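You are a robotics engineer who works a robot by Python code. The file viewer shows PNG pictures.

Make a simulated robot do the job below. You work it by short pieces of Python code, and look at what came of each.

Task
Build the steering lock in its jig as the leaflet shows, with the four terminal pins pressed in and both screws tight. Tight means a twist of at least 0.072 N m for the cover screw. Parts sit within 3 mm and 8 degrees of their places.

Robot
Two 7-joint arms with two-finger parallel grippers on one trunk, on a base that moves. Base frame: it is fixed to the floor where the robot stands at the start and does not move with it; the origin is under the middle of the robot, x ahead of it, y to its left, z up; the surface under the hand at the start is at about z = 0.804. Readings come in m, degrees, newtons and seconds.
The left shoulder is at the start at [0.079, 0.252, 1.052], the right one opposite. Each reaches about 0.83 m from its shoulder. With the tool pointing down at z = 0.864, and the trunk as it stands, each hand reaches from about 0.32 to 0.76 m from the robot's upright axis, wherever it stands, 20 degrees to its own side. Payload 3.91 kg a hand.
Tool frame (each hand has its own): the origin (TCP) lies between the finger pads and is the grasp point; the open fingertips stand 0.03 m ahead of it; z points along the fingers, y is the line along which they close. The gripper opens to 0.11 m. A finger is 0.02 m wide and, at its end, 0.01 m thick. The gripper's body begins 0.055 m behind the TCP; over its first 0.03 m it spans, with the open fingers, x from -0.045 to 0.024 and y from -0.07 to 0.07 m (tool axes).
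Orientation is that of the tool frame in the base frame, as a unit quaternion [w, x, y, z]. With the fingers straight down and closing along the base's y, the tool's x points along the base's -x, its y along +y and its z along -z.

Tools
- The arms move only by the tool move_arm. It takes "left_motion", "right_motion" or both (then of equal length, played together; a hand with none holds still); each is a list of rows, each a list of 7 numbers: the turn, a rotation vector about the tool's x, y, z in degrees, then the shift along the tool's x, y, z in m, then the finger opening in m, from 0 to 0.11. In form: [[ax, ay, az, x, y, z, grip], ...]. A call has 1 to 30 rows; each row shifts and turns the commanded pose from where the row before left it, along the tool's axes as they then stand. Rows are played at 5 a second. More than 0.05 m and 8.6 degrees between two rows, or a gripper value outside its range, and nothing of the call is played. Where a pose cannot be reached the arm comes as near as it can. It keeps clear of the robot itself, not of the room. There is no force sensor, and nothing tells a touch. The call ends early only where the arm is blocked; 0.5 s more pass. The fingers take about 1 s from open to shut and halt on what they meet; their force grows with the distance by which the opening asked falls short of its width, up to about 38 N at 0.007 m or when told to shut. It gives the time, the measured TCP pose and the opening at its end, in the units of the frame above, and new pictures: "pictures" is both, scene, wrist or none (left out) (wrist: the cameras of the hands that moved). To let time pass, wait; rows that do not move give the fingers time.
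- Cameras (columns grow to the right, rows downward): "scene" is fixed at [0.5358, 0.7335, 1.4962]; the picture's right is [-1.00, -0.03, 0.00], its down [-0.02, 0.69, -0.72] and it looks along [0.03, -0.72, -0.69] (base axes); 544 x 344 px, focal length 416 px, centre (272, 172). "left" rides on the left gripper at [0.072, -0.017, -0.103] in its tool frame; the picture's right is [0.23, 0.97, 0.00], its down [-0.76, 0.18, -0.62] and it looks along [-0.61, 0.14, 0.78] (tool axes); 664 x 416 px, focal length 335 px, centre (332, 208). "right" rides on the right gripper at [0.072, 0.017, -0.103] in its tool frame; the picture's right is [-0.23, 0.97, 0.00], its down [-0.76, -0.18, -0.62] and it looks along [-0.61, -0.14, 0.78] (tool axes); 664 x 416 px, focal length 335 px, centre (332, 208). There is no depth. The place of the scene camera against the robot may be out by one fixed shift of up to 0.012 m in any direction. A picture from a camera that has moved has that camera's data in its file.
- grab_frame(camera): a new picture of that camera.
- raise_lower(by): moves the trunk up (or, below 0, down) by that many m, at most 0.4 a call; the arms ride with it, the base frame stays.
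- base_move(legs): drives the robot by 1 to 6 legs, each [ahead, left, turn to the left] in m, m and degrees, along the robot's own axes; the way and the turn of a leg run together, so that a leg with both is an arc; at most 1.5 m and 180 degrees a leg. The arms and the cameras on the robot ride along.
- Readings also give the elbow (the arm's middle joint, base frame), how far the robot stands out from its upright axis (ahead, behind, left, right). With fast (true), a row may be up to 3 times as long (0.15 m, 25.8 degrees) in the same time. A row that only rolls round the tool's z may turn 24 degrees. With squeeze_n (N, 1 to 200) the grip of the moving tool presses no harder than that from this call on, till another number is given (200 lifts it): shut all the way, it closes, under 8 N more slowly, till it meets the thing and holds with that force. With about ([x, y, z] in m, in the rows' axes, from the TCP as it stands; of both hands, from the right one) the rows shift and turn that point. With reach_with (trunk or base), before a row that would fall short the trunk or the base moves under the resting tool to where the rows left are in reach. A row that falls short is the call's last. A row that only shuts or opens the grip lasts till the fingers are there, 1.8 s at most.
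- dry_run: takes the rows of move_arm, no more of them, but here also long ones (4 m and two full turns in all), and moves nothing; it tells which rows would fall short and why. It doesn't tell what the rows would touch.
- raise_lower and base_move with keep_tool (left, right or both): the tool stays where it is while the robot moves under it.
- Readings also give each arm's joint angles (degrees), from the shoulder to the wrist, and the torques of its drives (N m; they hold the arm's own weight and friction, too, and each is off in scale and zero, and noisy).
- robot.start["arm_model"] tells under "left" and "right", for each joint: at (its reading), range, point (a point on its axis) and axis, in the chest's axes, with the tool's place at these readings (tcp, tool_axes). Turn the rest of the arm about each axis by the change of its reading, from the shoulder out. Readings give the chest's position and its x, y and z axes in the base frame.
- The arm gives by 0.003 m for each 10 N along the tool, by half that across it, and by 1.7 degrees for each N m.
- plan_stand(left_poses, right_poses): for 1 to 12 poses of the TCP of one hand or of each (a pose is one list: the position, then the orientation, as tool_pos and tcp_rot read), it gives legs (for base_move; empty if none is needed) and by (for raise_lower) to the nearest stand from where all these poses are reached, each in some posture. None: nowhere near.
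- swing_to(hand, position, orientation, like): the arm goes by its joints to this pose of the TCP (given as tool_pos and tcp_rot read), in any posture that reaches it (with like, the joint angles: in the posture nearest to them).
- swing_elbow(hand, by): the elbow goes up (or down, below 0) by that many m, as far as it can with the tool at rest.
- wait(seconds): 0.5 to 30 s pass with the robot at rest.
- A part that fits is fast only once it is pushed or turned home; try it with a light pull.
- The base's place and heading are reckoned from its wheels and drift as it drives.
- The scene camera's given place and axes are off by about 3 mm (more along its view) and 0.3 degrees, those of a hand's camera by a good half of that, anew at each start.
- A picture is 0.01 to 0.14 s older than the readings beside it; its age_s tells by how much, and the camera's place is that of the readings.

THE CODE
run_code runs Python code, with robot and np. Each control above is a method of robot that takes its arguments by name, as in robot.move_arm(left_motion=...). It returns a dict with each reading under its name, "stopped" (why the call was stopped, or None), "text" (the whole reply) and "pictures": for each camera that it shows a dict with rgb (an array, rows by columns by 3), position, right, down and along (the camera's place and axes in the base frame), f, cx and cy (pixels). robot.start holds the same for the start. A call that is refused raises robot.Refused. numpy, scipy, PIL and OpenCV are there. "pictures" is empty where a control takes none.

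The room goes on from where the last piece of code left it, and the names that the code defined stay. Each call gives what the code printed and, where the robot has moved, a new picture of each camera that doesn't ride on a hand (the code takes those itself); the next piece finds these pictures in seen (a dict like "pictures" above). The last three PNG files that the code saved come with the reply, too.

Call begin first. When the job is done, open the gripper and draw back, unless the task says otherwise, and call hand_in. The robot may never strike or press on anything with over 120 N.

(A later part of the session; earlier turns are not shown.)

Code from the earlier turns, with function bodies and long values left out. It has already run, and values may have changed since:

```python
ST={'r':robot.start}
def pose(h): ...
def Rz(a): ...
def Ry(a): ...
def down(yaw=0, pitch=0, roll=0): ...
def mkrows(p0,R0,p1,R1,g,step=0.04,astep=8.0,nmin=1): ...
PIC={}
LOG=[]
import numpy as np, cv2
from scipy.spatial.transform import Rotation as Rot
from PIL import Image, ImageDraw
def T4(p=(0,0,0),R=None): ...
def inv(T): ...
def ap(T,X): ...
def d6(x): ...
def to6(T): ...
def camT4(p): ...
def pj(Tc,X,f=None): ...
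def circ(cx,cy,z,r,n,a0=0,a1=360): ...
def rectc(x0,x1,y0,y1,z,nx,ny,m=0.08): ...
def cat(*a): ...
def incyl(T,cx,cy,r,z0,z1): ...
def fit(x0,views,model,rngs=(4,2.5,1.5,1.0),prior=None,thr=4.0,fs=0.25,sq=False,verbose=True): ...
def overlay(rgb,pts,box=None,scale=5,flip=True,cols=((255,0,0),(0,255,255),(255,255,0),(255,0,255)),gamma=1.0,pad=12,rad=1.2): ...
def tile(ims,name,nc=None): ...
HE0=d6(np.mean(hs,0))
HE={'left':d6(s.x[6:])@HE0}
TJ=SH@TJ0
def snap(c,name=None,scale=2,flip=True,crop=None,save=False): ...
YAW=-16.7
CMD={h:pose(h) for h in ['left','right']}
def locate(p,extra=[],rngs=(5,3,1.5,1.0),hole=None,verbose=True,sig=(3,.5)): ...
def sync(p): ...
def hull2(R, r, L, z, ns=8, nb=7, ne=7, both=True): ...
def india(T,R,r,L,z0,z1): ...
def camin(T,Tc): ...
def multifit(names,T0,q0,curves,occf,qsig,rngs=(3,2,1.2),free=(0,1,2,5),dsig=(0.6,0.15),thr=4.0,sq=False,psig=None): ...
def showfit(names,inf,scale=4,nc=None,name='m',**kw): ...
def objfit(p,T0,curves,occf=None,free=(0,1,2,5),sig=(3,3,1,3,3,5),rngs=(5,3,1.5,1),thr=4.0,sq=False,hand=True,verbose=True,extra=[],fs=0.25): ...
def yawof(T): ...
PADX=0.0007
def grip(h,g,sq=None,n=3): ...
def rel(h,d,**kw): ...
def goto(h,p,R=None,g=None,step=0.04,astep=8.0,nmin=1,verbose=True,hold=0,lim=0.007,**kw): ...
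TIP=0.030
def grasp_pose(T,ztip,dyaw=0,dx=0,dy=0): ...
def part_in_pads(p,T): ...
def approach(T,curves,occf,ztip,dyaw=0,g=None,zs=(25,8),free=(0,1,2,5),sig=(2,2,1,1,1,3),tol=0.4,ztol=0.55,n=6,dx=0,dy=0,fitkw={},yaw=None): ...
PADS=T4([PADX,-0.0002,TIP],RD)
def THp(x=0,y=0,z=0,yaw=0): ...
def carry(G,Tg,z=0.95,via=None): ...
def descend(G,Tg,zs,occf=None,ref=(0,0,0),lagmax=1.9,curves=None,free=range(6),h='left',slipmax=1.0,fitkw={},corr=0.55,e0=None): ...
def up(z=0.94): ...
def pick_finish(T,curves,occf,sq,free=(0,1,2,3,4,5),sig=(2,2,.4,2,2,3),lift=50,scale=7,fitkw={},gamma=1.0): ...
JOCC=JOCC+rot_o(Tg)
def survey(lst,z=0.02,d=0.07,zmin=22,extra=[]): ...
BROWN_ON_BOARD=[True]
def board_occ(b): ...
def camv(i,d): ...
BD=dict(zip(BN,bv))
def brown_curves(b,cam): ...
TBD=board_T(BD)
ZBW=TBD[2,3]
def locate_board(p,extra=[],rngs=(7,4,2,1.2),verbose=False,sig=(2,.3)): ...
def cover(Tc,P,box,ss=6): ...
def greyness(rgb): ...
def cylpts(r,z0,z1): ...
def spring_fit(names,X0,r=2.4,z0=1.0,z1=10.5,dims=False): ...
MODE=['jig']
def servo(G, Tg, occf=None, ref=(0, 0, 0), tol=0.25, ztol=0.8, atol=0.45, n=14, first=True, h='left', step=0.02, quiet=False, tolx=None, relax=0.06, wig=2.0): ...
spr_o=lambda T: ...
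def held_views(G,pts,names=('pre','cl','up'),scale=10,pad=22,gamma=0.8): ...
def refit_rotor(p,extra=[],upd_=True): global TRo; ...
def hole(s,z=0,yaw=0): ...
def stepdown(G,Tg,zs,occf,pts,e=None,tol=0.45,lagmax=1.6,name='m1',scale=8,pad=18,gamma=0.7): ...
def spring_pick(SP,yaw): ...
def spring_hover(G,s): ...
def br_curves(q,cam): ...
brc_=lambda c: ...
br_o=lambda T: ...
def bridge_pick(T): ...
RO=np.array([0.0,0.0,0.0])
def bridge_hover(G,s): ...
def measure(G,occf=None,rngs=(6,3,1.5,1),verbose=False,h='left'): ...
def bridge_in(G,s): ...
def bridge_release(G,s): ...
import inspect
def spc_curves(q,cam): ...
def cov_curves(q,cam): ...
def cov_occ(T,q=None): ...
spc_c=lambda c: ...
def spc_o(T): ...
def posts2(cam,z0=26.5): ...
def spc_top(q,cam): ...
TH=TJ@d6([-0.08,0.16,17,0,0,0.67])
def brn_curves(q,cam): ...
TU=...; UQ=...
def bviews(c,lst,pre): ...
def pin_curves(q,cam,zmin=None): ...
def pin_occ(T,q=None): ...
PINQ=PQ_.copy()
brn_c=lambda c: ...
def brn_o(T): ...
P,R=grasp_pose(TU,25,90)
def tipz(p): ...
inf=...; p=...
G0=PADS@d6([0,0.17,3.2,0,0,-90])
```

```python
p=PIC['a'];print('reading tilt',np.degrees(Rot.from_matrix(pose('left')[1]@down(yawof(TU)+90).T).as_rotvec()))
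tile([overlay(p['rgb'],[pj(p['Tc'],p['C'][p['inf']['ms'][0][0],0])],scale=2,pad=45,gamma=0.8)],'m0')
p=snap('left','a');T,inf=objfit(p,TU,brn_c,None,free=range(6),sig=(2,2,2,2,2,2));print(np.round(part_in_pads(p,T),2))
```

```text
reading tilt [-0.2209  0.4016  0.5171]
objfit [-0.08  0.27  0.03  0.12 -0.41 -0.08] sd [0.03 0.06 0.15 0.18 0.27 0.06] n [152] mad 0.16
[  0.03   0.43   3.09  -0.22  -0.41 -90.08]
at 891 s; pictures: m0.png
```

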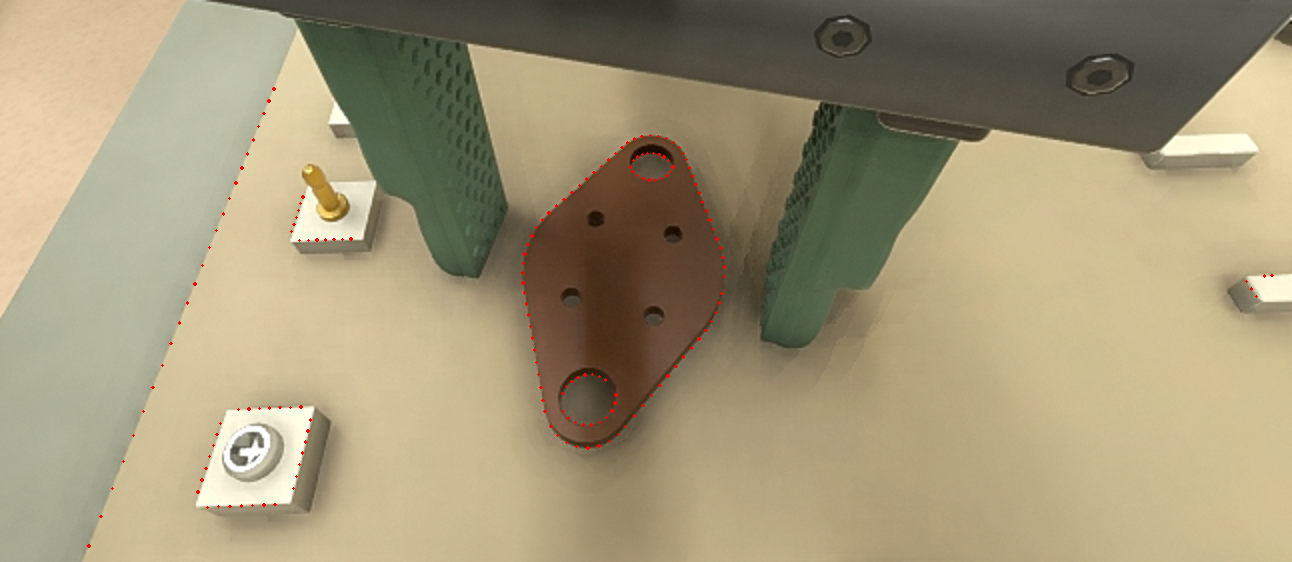

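```python
G=pick_finish(T,brn_c,None,15,lift=45,scale=4,gamma=0.8,sig=(2,2,.4,1.5,1.5,3))
BROWN_ON_BOARD[0]=False
print(ST['r']['left_joint angles'])
```

```text
grip 0.0429 None
objfit [ 0.37  0.21 -0.25  0.32 -0.05 -0.06] sd [0.03 0.07 0.15 0.18 0.29 0.06] n [141] mad 0.19
in pads [  0.24   0.05   2.84  -0.01  -0.7  -90.14] grip 0.0429
[124.7, 36.1, -88.5, 119.0, 93.0, -91.0, 149.0]
at 894 s; pictures: scene, m.png
```

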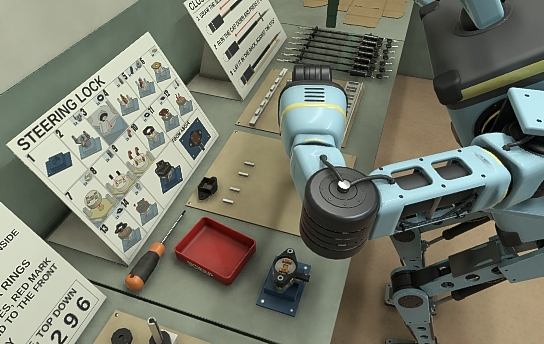

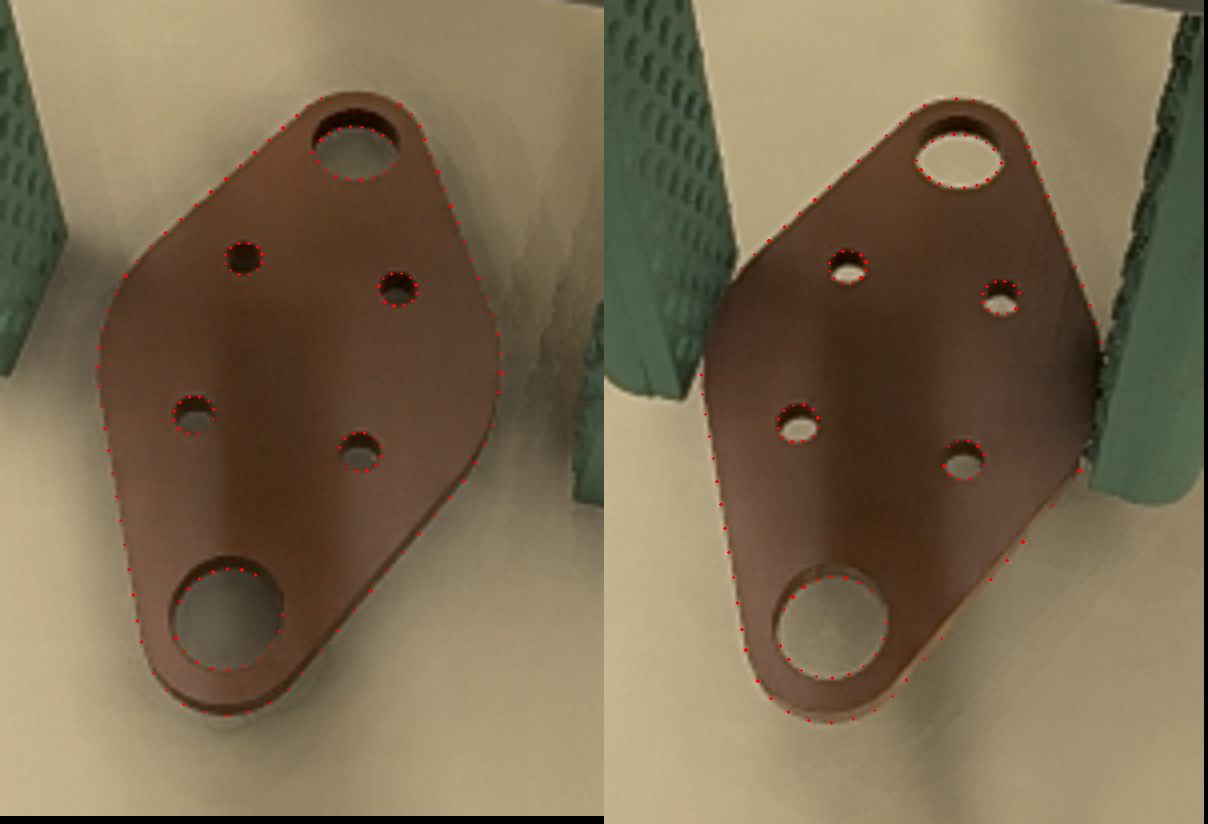

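```python
MODE[0]='jig'
Tg=THp(0,0,30+4+8)
carry(G,Tg,z=0.925)
p,e=servo(G,Tg,brn_o,n=2,tol=1);print(ST['r']['left_joint angles'])
Ta,inf=objfit(p,p['Tt']@G,brn_c,None,free=range(6),sig=(1,1,.4,1,1,2),rngs=(2,1.2));print(np.round(part_in_pads(p,Ta),2))
Tg=THp(0,0,30+4+1.6)
p,e=servo(G,Tg,brn_o,tol=0.25,atol=0.4,quiet=True)
Tp,i2=objfit(p,TH,posts2,None,free=(0,1),sig=(.5,.5,.3,.3,.3,.5),rngs=(2,1.2),extra=[],verbose=True)
tile([overlay(p['rgb'],[pj(p['Tc'],ap(p['Tt']@G,brn_c(camin(p['Tt']@G,p['Tc']))[:,0])),pj(p['Tc'],ap(TH,posts2(None)[:,0]))],scale=6,pad=25,gamma=0.8)],'m1')
```

```text
servo 0 [-3.69 -0.52 -3.6  -0.38  0.41  0.46] n 76 mad 0.13
 servo 1 [ 0.22 -0.24  0.49 -0.02 -0.07  0.05] n 78 mad 0.11
[122.1, 75.7, -81.9, 116.2, 94.1, -96.9, 123.0]
objfit [ 0.04 -0.06  0.07  0.1   0.08  0.02] sd [0.03 0.07 0.15 0.18 0.28 0.06] n [144] mad 0.25
[  0.18   0.01   2.92   0.14  -0.71 -90.13]
 servo 3 [-0.03 -0.14  0.17 -0.17 -0.06  0.02] n 78 mad 0.11
objfit [-0.21  0.11] sd [0.04 0.04] n [51] mad 0.40
at 901 s; pictures: scene, m1.png
```

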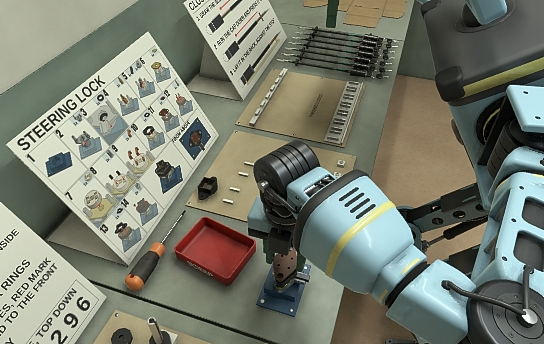

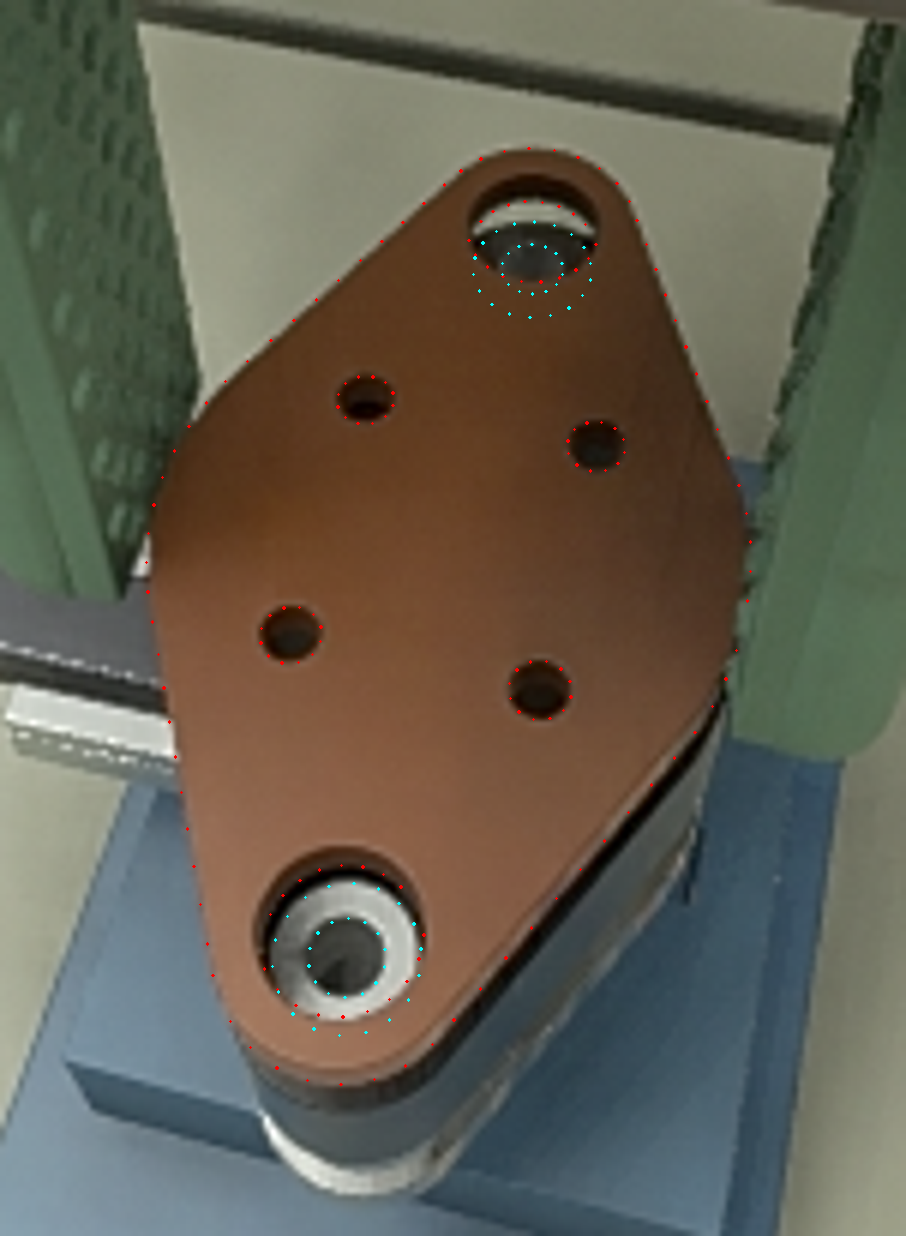

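```python
Tg0=THp(0,0,29.7)
p,e=descend(G,Tg0,[4,2.5,1,-0.3],brn_o,curves=brn_c,e0=e,corr=0.45)
print(to6(inv(TH)@p['part']))
tile([overlay(p['rgb'],[p['pinf']['uv']],scale=5,pad=35,gamma=0.8)],'m1')
```

```text
z cmd 4.0 is [-0.1  -0.22  3.85 -0.15 -0.07 -0.07] lag -0.15 slip [-0.1   0.28 -0.44  0.2  -0.14 -0.07] mad 0.18 tq [10.63, 1.84, 7.78, 1.35]
 z cmd 2.5 is [-0.02 -0.22  2.29 -0.18  0.   -0.04] lag -0.21 slip [-0.14  0.39 -0.65  0.3  -0.12 -0.18] mad 0.13 tq [10.95, 1.86, 8.07, 1.62]
 z cmd 1.0 is [-0.15 -0.29  1.22 -0.15 -0.08 -0.01] lag 0.22 slip [-0.17  0.4  -0.68  0.43 -0.32 -0.28] mad 0.16 tq [11.1, 1.82, 7.87, 1.35]
 z cmd -0.3 is [-0.05 -0.33 -0.02 -0.13 -0.05 -0.01] lag 0.28 slip [-0.07  0.19 -0.37  0.2   0.07 -0.14] mad 0.15 tq [10.5, 1.55, 7.91, 1.69]
[-0.1211 -0.1386 29.3096  0.0768  0.0194 -0.1421]
at 903 s; pictures: scene, m1.png
```

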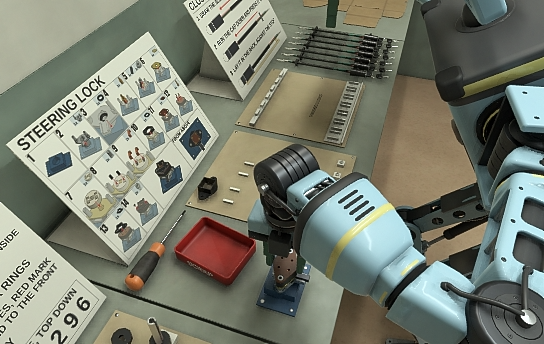

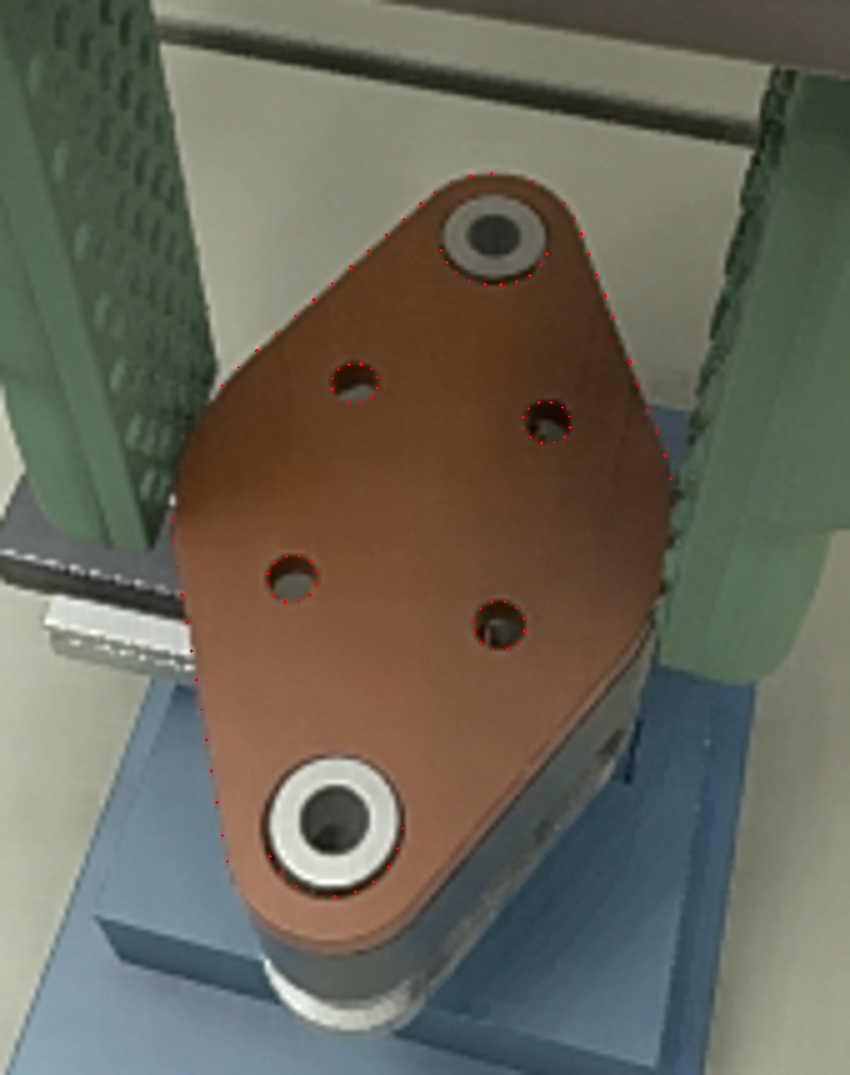

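```python
r=grip('left',0.06);assert r['left_grip_width']>0.055
rel('left',(0,0,20),hold=1,step=0.012,verbose=False)
JOCC.append(india(TH,22.8,9.2,29,25,30.2))
grip('left',0.09)
VV=survey([(YAW+90,0),(YAW+45,0),(YAW,0),(YAW-45,0),(YAW,25),(YAW,-20)],z=0.03,d=0.055,zmin=None)
def brn_top(q,cam):
    c=[hull2(q[0],q[1],29,0,10,9,9)]
    for sx in(1,-1):
        for sy in(1,-1): c.append(circ(sx*q[4],sy*q[5],0,q[6],12))
    return cat(*c)
def both(q,cam):
    return cat(brn_top(UQ,cam)+np.array([0,0,0]),*[cat(circ(q[0],q[1]+s*29,q[2],2.57,14),circ(q[0],q[1]+s*29,q[2],4.95,14)) for s in(1,-1)])
TUc,q,inf=multifit(VV,THp(0,0,29.5),np.array([0,0,0.4]),both,lambda T,q:[],1.0,free=range(6),rngs=(2,1.5,1.2))
print('board in TH',to6(inv(TH)@TUc),'posts rel',q,inf['sd'][:9]);showfit(VV,inf,scale=3,nc=3,name='m0',gamma=0.8)
```

```text
grip 0.0598 None
grip 0.0897 None
locate [-0.39 -1.87 -0.67  0.02  0.01 -0.22] n [109] mad 0.15 sd [0.05 0.05 0.16 0.12 0.13 0.05]
locate [ 0.41  1.2   0.35  0.02 -0.02 -0.  ] n [100] mad 0.09 sd [0.05 0.04 0.13 0.09 0.13 0.05]
locate [-0.17  0.35  0.56  0.04  0.27  0.18] n [113] mad 0.12 sd [0.05 0.07 0.13 0.13 0.13 0.04]
locate [ 0.08  0.2  -0.23  0.05  0.1  -0.38] n [95] mad 0.10 sd [0.05 0.06 0.13 0.14 0.12 0.05]
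locate [ 0.17 -0.42 -0.68  0.04  0.08  0.21] n [82] mad 0.13 sd [0.08 0.05 0.1  0.08 0.13 0.07]
locate [-0.12  1.11 -0.06  0.14 -0.05  0.18] n [167] mad 0.16 sd [0.06 0.08 0.12 0.17 0.16 0.04]
fit n [180, 180, 176, 179, 180, 180] mad 0.19
board in TH [ 0.0762 -0.3691 29.6779 -0.1208  0.3094 -0.0927] posts rel [-0.1023  0.3989  0.1116] [0.0209 0.0191 0.0402 0.0414 0.0397 0.0599 0.0516 0.0859 0.0289]
at 915 s; pictures: scene, m0.png
```

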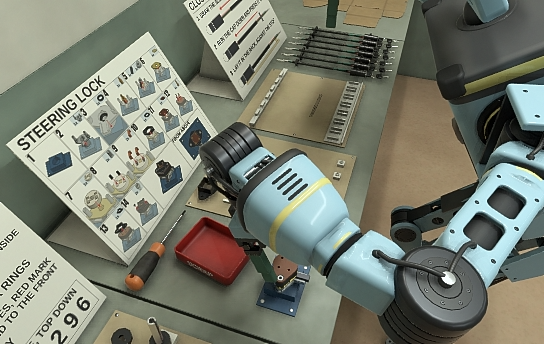

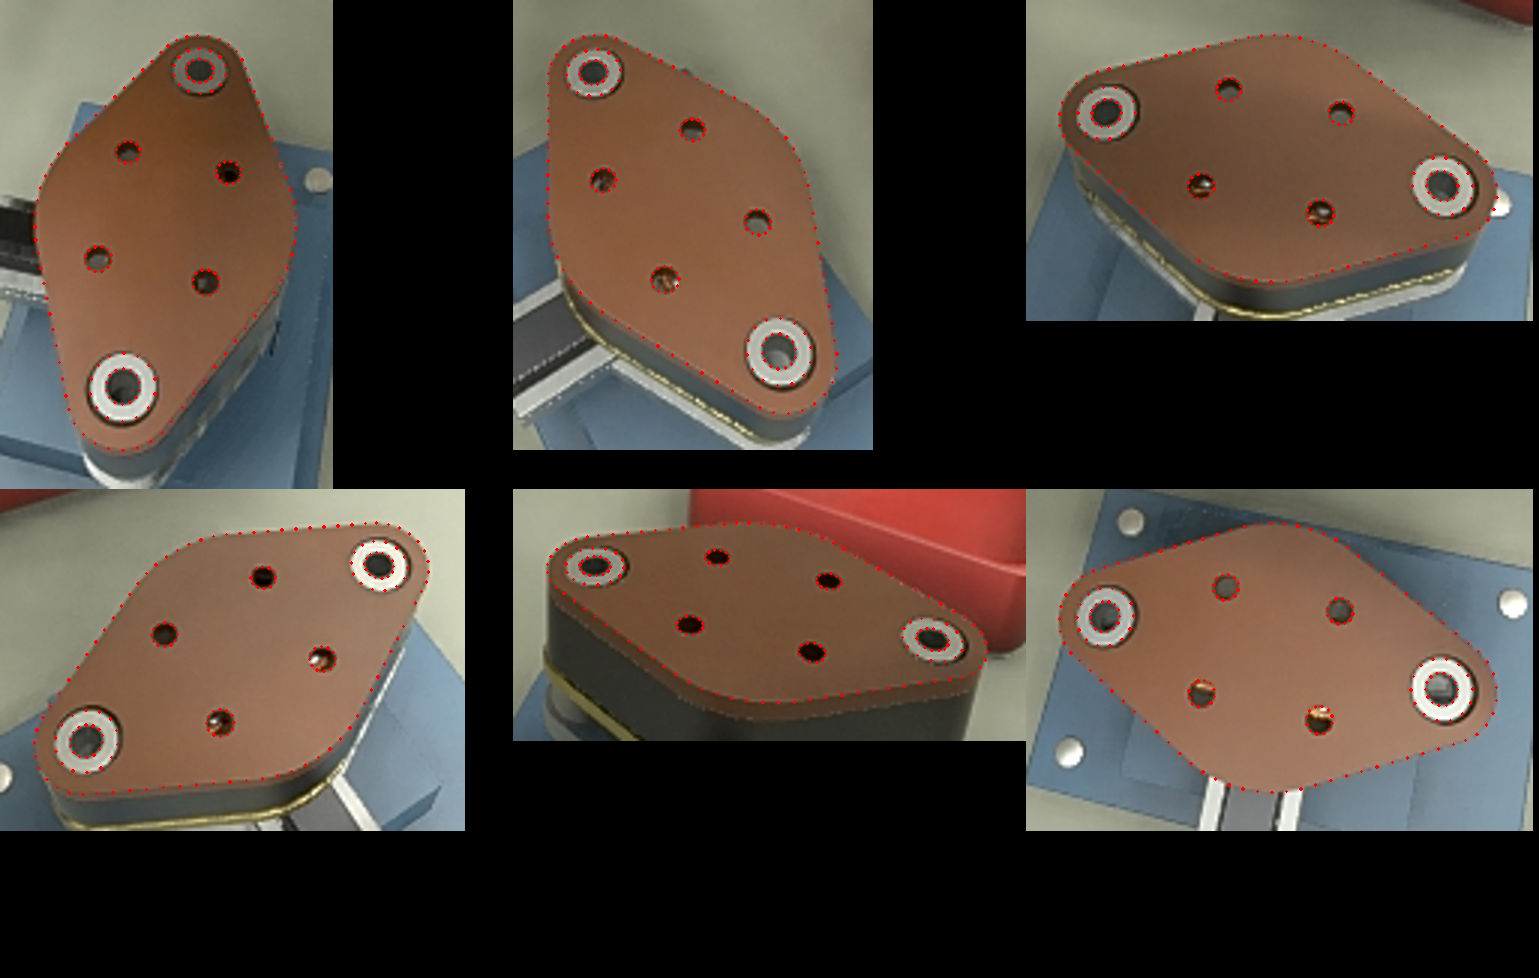

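```python
TUc=THp(0.08,-0.37,29.7,-0.09)
goto('left',ap(TH,[0,0,0.1]),down(YAW),verbose=False)
MODE[0]='board'
def blk_curves(cam,w=7.98): return rectc(-w,w,-w,w,0,12,12,0.1)
def pinblk_c(cam): return cat(blk_curves(cam),pin_curves(PINQ,cam))
def pin_o(T): return [incyl(T,0,0,2.3,0,16.3),incyl(T,0,0,3.8,-0.3,2.2),incyl(T,0,0,2.3,-5,0)]
def pin_self(T): return [incyl(T,0,0,1.7,1.9,14.5)]
def pin_approach(k,ztip=3.0):
    MODE[0]='board'
    T0=TBD@T4(np.array([BD['px'],BD['p%d'%k],BD['ph']])*1e-3)
    P,R=grasp_pose(T0,45,0);up(0.925)
    goto('left',[P[0],P[1],0.925],R,g=0.02,verbose=False,step=0.03)
    goto('left',P,R,hold=1,verbose=False)
    p=measure(None,verbose=True);sync(p)
    P,R=grasp_pose(T0,24,0);goto('left',P,R,g=0.016,hold=1,verbose=False)
    p=measure(None,verbose=True);sync(p)
    T,inf=objfit(p,T0,pinblk_c,pin_self,free=(0,1,2,5),sig=(1,1,1,1,1,1),rngs=(3,1.5,1))
    G0=PADS@d6([0,0.17,-ztip,0,0,0])
    for it in range(10):
        Tt=T@inv(G0);P=Tt[:3,3].copy()
        if it==0: goto('left',P+[0,0,0.006],Tt[:3,:3],hold=1,verbose=False,step=0.01)
        else: goto('left',P,Tt[:3,:3],hold=1,verbose=False,step=0.005)
        p=snap('left','a');T,inf=objfit(p,T,pinblk_c,pin_self,free=(0,1,2,5),sig=(1.5,1.5,1,1,1,1),rngs=(4,2,1.2),verbose=False)
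        e=part_in_pads(p,T);print('in pads',np.round(e,2),inf['n'],np.round(inf['sd'],2),'mad %.2f'%inf['mad'])
        if it>0 and abs(e[1]-0.17)<0.25 and abs(e[0])<0.8 and abs(e[2]+ztip)<0.7:break
    tile([overlay(p['rgb'],[inf['uv']],scale=9,pad=25,gamma=0.8)],'m0')
    return T,p
T,p=pin_approach(1)
```

```text
board [-0.9  -0.2  -0.06 -0.25 -0.44 -0.28] n [268] mad 0.17 sd [0.11 0.07 0.04 0.04 0.08 0.01]
board [-0.25 -0.59  0.28  0.15  0.14  0.24] n [233] mad 0.19 sd [0.08 0.07 0.05 0.05 0.08 0.02]
objfit [ 0.01  0.    0.04 -0.06] sd [0.19 0.06 0.44 0.37] n [86] mad 0.11
in pads [ -0.87   0.5  -10.04   0.     0.     0.23] [82] [0.22 0.07 0.49 0.38] mad 0.28
in pads [-0.64 -0.47 -4.21  0.    0.    0.02] [79] [0.22 0.07 0.46 0.39] mad 0.25
in pads [ 0.58 -0.02 -3.83  0.    0.   -0.07] [76] [0.25 0.08 0.51 0.41] mad 0.44
in pads [-0.74  0.7  -2.74  0.    0.   -0.07] [68] [0.25 0.08 0.5  0.53] mad 0.39
in pads [ 0.99  0.21 -3.84  0.    0.   -0.26] [76] [0.23 0.08 0.47 0.4 ] mad 0.40
in pads [-0.07 -0.12 -3.47  0.    0.   -0.08] [75] [0.23 0.08 0.47 0.4 ] mad 0.45
in pads [-0.54 -0.38 -2.54  0.    0.    0.3 ] [76] [0.23 0.07 0.47 0.4 ] mad 0.32
in pads [ 0.45  0.13 -2.57  0.    0.   -0.42] [68] [0.27 0.07 0.54 0.52] mad 0.45
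at 925 s; pictures: scene, m0.png
```

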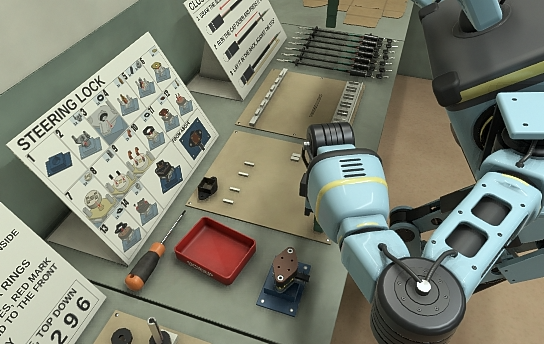

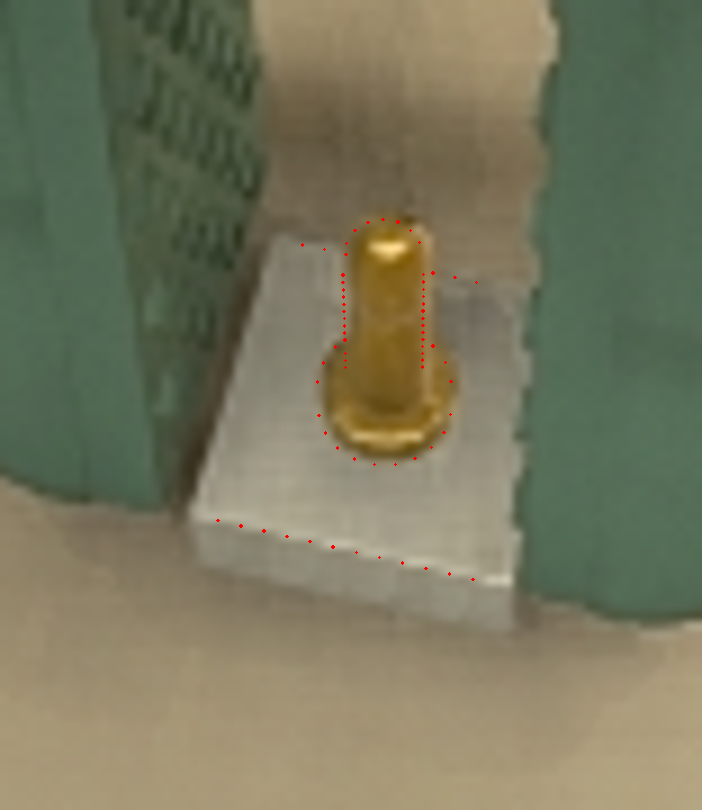

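```python
pin_c=lambda c:pin_curves(PINQ,c)
p=measure(None,verbose=True);sync(p)
T0=TBD@T4(np.array([BD['px'],BD['p1'],BD['ph']])*1e-3)
T,inf=objfit(p,T0,pin_c,pin_self,free=(0,1),sig=(1,1,1,1,1,1),rngs=(3,1.5,1));print(np.round(part_in_pads(p,T),2))
```

```text
board [ 1.99  0.78  1.16 -0.25 -0.1  -0.1 ] n [180] mad 0.26 sd [0.07 0.06 0.04 0.06 0.12 0.02]
objfit [0.16 0.01] sd [0.05 0.03] n [49] mad 0.32
[-0.33 -0.28 -0.54  0.21  0.17  0.1 ]
at 925 s; pictures: none, as the robot has not moved
```

```python
print('read tip over block',(pose('left')[0][2]+RO[2]-TIP-ZBW)*1e3-BD['ph'],RO,[(np.round((l[3][2]-TIP-ZBW)*1e3-BD['ph'],2),np.round((l[1][2]-TIP-ZBW)*1e3-BD['ph'],2)) for l in LOG[-10:]])
tile([overlay(p['rgb'],[pj(p['Tc'],p['C'][p['inf']['ms'][0][0],0])],scale=2,pad=45,gamma=0.8)],'m0')
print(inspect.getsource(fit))
```

```text
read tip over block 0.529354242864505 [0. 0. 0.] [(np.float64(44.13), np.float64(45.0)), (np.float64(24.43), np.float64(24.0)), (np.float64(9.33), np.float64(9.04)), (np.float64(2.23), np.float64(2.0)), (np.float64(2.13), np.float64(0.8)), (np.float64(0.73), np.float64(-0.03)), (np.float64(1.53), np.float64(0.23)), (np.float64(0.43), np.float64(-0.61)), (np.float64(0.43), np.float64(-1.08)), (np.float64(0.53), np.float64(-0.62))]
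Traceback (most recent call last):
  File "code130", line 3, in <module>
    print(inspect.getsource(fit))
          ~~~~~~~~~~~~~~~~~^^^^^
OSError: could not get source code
at 925 s; pictures: m0.png
```

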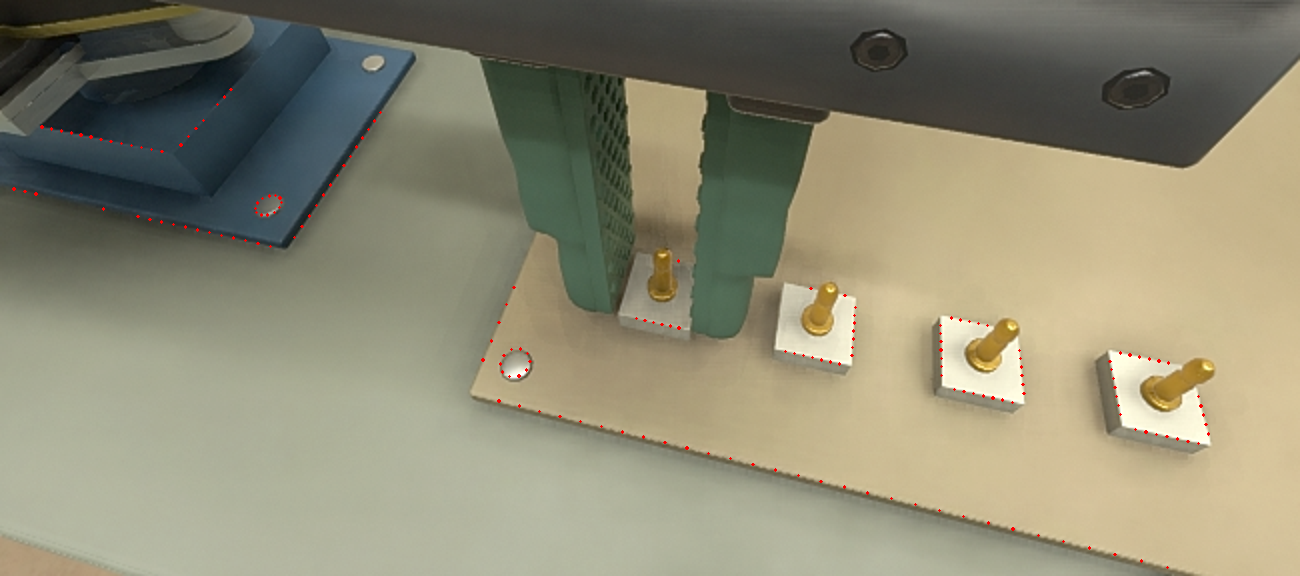

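```python
def _measure(G,occf=None,rngs=(6,3,1.5,1),verbose=False,h='left'):
    p0=snap(h,'a');best=None
    Trd=T4(p0['tp']+RO,p0['tR']);Tcam=camT4(p0)@inv(HE0 if h=='left' else HE0R)
    for k,T in enumerate([p0['Tt'],Trd,T4(Tcam[:3,3]+RO,Tcam[:3,:3]),p0['Tt']]):
        p=dict(p0);p['Tt']=T;p['Tc']=T@HE[h];ex=occf(T@G) if occf else []
        rg=rngs if k<3 else (3,2,1.5,1)
        if MODE[0]=='jig': locate(p,extra=ex,rngs=rg,verbose=verbose,sig=(2,.3))
        else: locate_board(p,extra=ex,verbose=verbose)
        d=to6(inv(Trd)@p['Tt']);p['good']=p['inf']['mad']<(0.27 if MODE[0]=='jig' else 0.34) and p['inf']['n'][0]>=45 and np.linalg.norm(d[:3])<5.5 and np.linalg.norm(d[3:])<1.1
        p['drd']=d
        if best is None or p['good'] or p['inf']['mad']<best['inf']['mad']:best=p
        if p['good']:break
    PIC['a']=best
    if not best['good']:
        print('BAD LOCATE',best['inf']['mad'],best['inf']['n'],to6(inv(Trd)@best['Tt']));raise RuntimeError('locate')
    return best
def pin_T0(k): return TBD@T4(np.array([BD['px'],BD['p%d'%k],BD['ph']])*1e-3)
def small_center(T0,cv,oc,ztip,n=10,tolz=0.6,toly=0.25,tolx=0.7):
    G0=PADS@d6([0,0.17,-ztip,0,0,0]);T=T0
    for it in range(n):
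        p=measure(None);sync(p)
        T,inf=objfit(p,T0,cv,oc,free=(0,1),sig=(1,1,1,1,1,1),rngs=(3,1.5,1),verbose=False)
        e=part_in_pads(p,T);print('in pads',np.round(e,2),inf['n'],'mad %.2f'%inf['mad'],'board mad %.2f'%p['inf']['mad'])
        if abs(e[1]-0.17)<toly and abs(e[0])<tolx and abs(e[2]+ztip)<tolz and np.abs(e[3:5]).max()<0.55 or it==n-1:break
        Tt=T@inv(G0);Rn=Tt[:3,:3] if np.abs(e[3:]).max()>0.45 else CMD['left'][1]
        P=ap(T@inv(G0),[PADX,0,TIP])-Rn@np.array([PADX,0,TIP])
        if abs(e[2]+ztip)<tolz:P[2]=CMD['left'][0][2]
        goto('left',P,Rn,hold=1,verbose=False,step=0.005)
    return T,p,inf
rel('left',(0,0,2.5),hold=1,verbose=False)
T,p,inf=small_center(pin_T0(1),pin_c,pin_self,3.0)
G=inv(p['Tt'])@T;Gb=G.copy()
ims=[overlay(p['rgb'],[inf['uv']],scale=9,pad=25,gamma=0.8)]
grip('left',0.0,sq=20)
p=snap('left','g0');ims.append(overlay(p['rgb'],[inf['uv']],scale=9,pad=25,gamma=0.8))
rel('left',(0,0,7),hold=1,nmin=3,verbose=False);rel('left',(0,0,25),hold=1,step=0.02,verbose=False)
p=snap('left','g1');ims.append(overlay(p['rgb'],[inf['uv']],scale=9,pad=25,gamma=0.8));tile(ims,'m0')
```

```text
in pads [-0.19 -0.33 -2.56  0.22  0.16  0.1 ] [46] mad 0.31 board mad 0.26
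in pads [ 0.15  0.51 -2.66  0.21  0.15  0.13] [50] mad 0.23 board mad 0.24
in pads [ 0.09  0.39 -2.61  0.23  0.18  0.11] [50] mad 0.36 board mad 0.27
grip 0.0026 None
at 930 s; pictures: scene, m0.png
```

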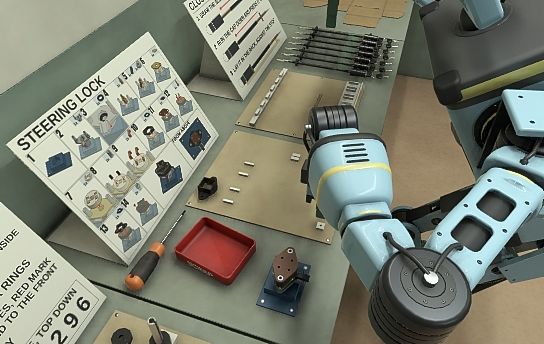

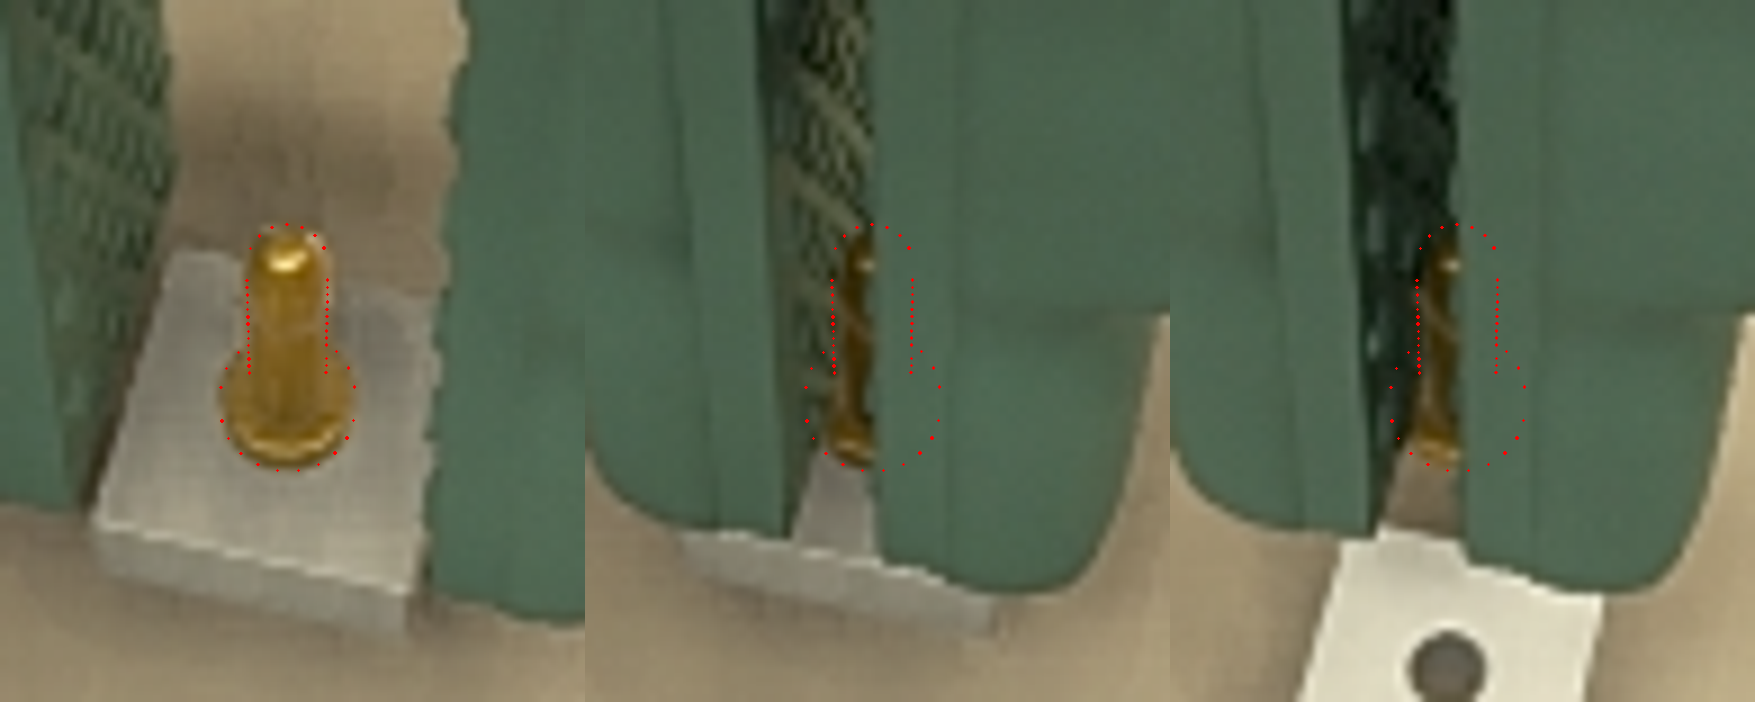

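```python
G=Gb.copy();x=to6(inv(PADS)@G);print(x);G=PADS@d6([x[0],0.17,x[2],0,0,0])
tgt=ap(TH,[0,0,0.032])
print(ST['r']['right_joint angles'],ST['r']['right_elbow'])
def look2(target,az,el,dist,off,roll):
    # line of sight d; tool z lies 'off' deg from it; roll: 180 camera on top, 0 below, 90 / -90 at the side
    d=np.array([np.cos(np.radians(az))*np.cos(np.radians(el)),np.sin(np.radians(az))*np.cos(np.radians(el)),-np.sin(np.radians(el))])
    R=down(az,90-el)@Rz(roll)@Ry(off)
    cam=np.array(target)-d*dist
    return cam-R@np.array([0.072,0.017,-0.103]),R
for az in (YAW+90,YAW+70):
  for roll in (0,45,-45,90,-90,135,-135):
    P,R=look2(tgt,az,12,0.21,14,roll)
    t=robot.dry_run(right_motion=mkrows(*CMD['right'],P,R,0.0,step=0.1,astep=15))['text']
    print(round(az),roll,np.round(ap(inv(TJ),P)*1e3),t[:50],'...',t[t.find('(row'):][:170].replace('\n',' '))
```

```text
[ 0.0892  0.3915 -2.6092  0.2332  0.182   0.1083]
[145.1, 30.4, -69.3, 103.6, -61.5, 114.6, -96.8] [0.3357, -0.4492, 1.1728]
73 0 [ 17. -81. 112.] right hand would fall short: row 5, 6, 7 (row 5: t ... (row 5: the arm would meet the other arm; short by 0.019 m and 4.0 degrees; the last pose is in reach with the trunk moved by 0.1 m; with reach_with the robot looks for a
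73 45 [ 44. -86.  88.] every row is in reach ... h
73 -45 [-20. -81. 111.] right hand would fall short: row 8, 9 (row 8: the  ... (row 8: the arm would meet the other arm; short by 0.052 m and 14.0 degrees; the last pose is in reach with the trunk moved by 0.1 m; with reach_with the robot looks for 
73 90 [ 45. -94.  52.] every row is in reach ... h
73 -90 [-45. -87.  85.] right hand would fall short: row 6, 7, 8, 9, 10, 1 ... (row 6: the arm would meet the robot's body; short by 0.01 m and 3.0 degrees; another posture of the arm reaches the last pose; with reach_with the robot looks for a plac
73 135 [  20. -100.   25.] every row is in reach ... h
73 -135 [-44. -95.  49.] every row is in reach ... h
53 0 [-12. -82. 112.] right hand would fall short: row 4, 5, 6 (row 4: t ... (row 4: the arm would meet the other arm; short by 0.015 m and 3.0 degrees; the last pose is in reach with the trunk moved by 0.1 m; with reach_with the robot looks for a
53 45 [ 11. -96.  88.] right hand would fall short: row 4, 5 (row 4: the  ... (row 4: the arm would meet the other arm; short by 0.05 m and 7.0 degrees; the last pose is in reach with the trunk moved by 0.05 m; with reach_with the robot looks for a
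53 -45 [-47. -70. 111.] right hand would fall short: row 6, 7, 8 (row 6: t ... (row 6: the arm would meet the robot's body; short by 0.02 m and 4.0 degrees; no clear posture reaches the last pose from here; it does with the base 0.0 m ahead and 0.1 
53 90 [  10. -104.   52.] every row is in reach ... h
53 -90 [-72. -66.  85.] right hand would fall short: row 6, 7, 8, 9, 10 (r ... (row 6: the arm would meet the robot's body; short by 0.045 m and 13.0 degrees; no clear posture reaches the last pose from here; it does with the base 0.0 m ahead and 0.
53 135 [ -16. -100.   25.] every row is in reach ... h
53 -135 [-74. -74.  49.] right hand would fall short: row 11 (row 11: the a ... (row 11: the arm would meet the robot's body; short by 0.021 m and 7.0 degrees; another posture of the arm reaches the last pose; with reach_with the robot looks for a pl
at 930 s; pictures: scene
```

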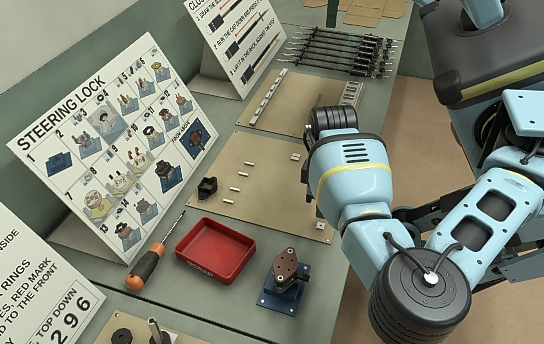

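```python
MODE[0]='jig'
def pinhole(sx,sy,z=0): return TUc@T4(np.array([sx*9.0,sy*10.0,z])*1e-3)
PINOCC=[]
def brn_loc(cam):
    return brn_top(UQ,cam)
carry(G,pinhole(1,1,30),z=0.93)
p,e=servo(G,pinhole(1,1,16),pin_o,n=2,tol=1)
for az in (YAW+90,):
  for roll in (0,20,45,70,90):
   for dist in (0.21,0.24):
    P,R=look2(tgt,az,12,dist,14,roll)
    t=robot.dry_run(right_motion=mkrows(*CMD['right'],P,R,0.0,step=0.1,astep=15))['text']
    print(round(az),roll,dist,np.round(ap(inv(TJ),P)*1e3),t[:50],'...',t[t.find('(row'):][:120].replace('\n',' '))
Image.fromarray(p['rgb']).rotate(180).resize((1328,832),Image.LANCZOS).save('m1.png')
```

```text
servo 0 [-0.57 -0.37 -0.84  0.12  0.32 -0.15] n 84 mad 0.13
 servo 1 [-0.38 -0.64  0.49  0.33  0.03 -0.21] n 83 mad 0.14
73 0 0.21 [ 17. -81. 112.] every row is in reach ... h
73 0 0.24 [  17. -110.  118.] every row is in reach ... h
73 20 0.21 [ 31. -83. 104.] every row is in reach ... h
73 20 0.24 [  31. -112.  110.] every row is in reach ... h
73 45 0.21 [ 44. -86.  88.] every row is in reach ... h
73 45 0.24 [  44. -116.   94.] every row is in reach ... h
73 70 0.21 [ 48. -91.  68.] every row is in reach ... h
73 70 0.24 [  48. -120.   74.] every row is in reach ... h
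73 90 0.21 [ 45. -94.  52.] every row is in reach ... h
73 90 0.24 [  45. -123.   58.] every row is in reach ... h
at 934 s; pictures: scene, m1.png
```

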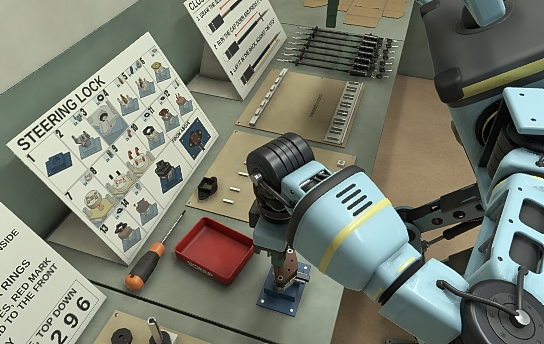

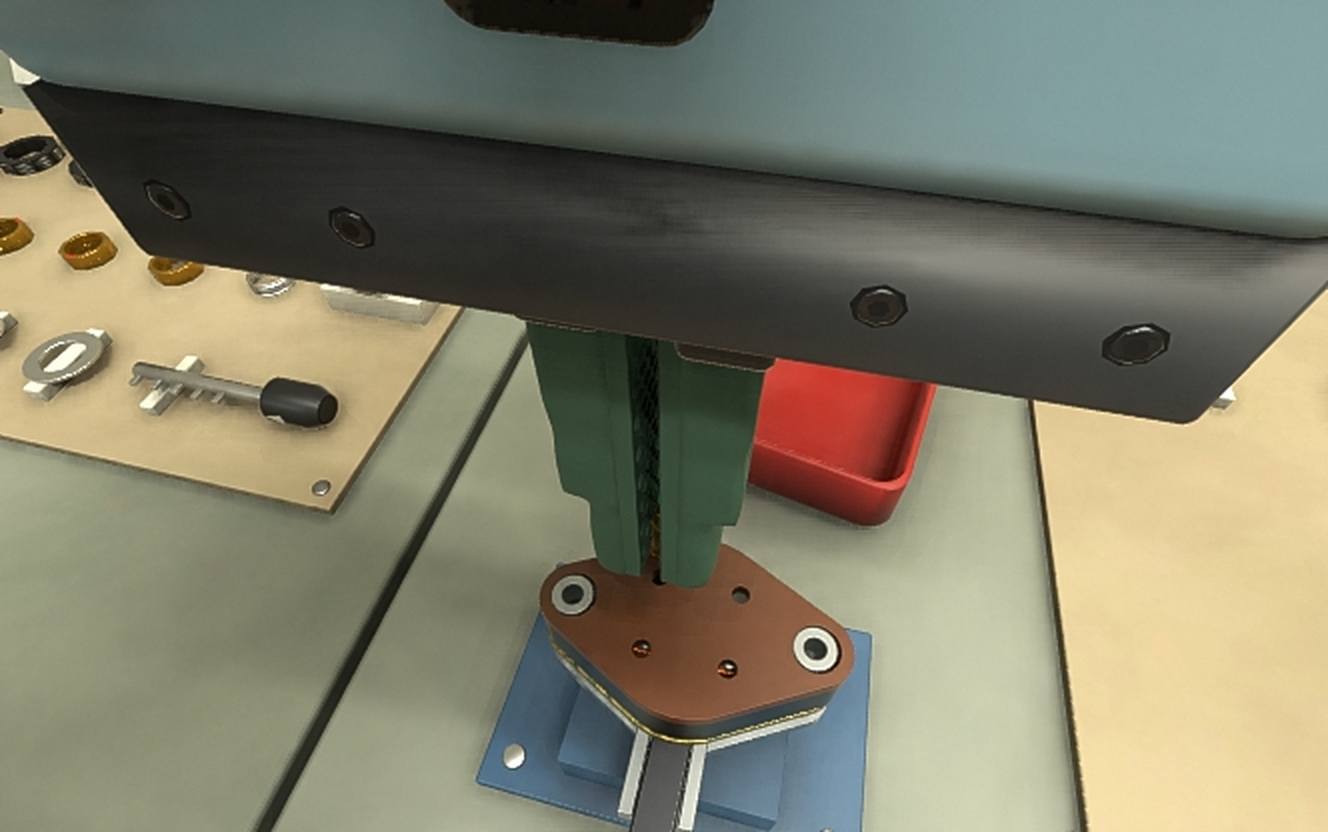

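```python
RPARK=(CMD['right'][0].copy(),CMD['right'][1].copy())
P,R=look2(tgt,YAW+90,16,0.34,14,0)
goto('right',P+[0,0,0.03],R,g=0.004,verbose=True)
P,R=look2(tgt,YAW+90,12,0.21,14,0)
goto('right',P,R,hold=1,step=0.025)
pr=snap('right','r');print(ST['r']['right_joint angles'])
Image.fromarray(pr['rgb']).rotate(180).resize((1328,832),Image.LANCZOS).save('m1.png')
print(pj(pr['Tc'],tgt))
```

```text
right at [0.4848 0.1174 1.0044] err mm [-0.1 -0.7 -0.4] rot err [-0.11 -0.12  0.19] grip 0.0046 t 937.0
right at [0.5169 0.2332 0.9323] err mm [-2.6 -0.2 -1.2] rot err [-0.4   0.13  0.15] grip 0.0046 t 938.8
[113.6, -8.8, -87.3, 84.3, -119.0, 31.3, -158.1]
[351.4054  56.3415]
at 939 s; pictures: scene, m1.png
```

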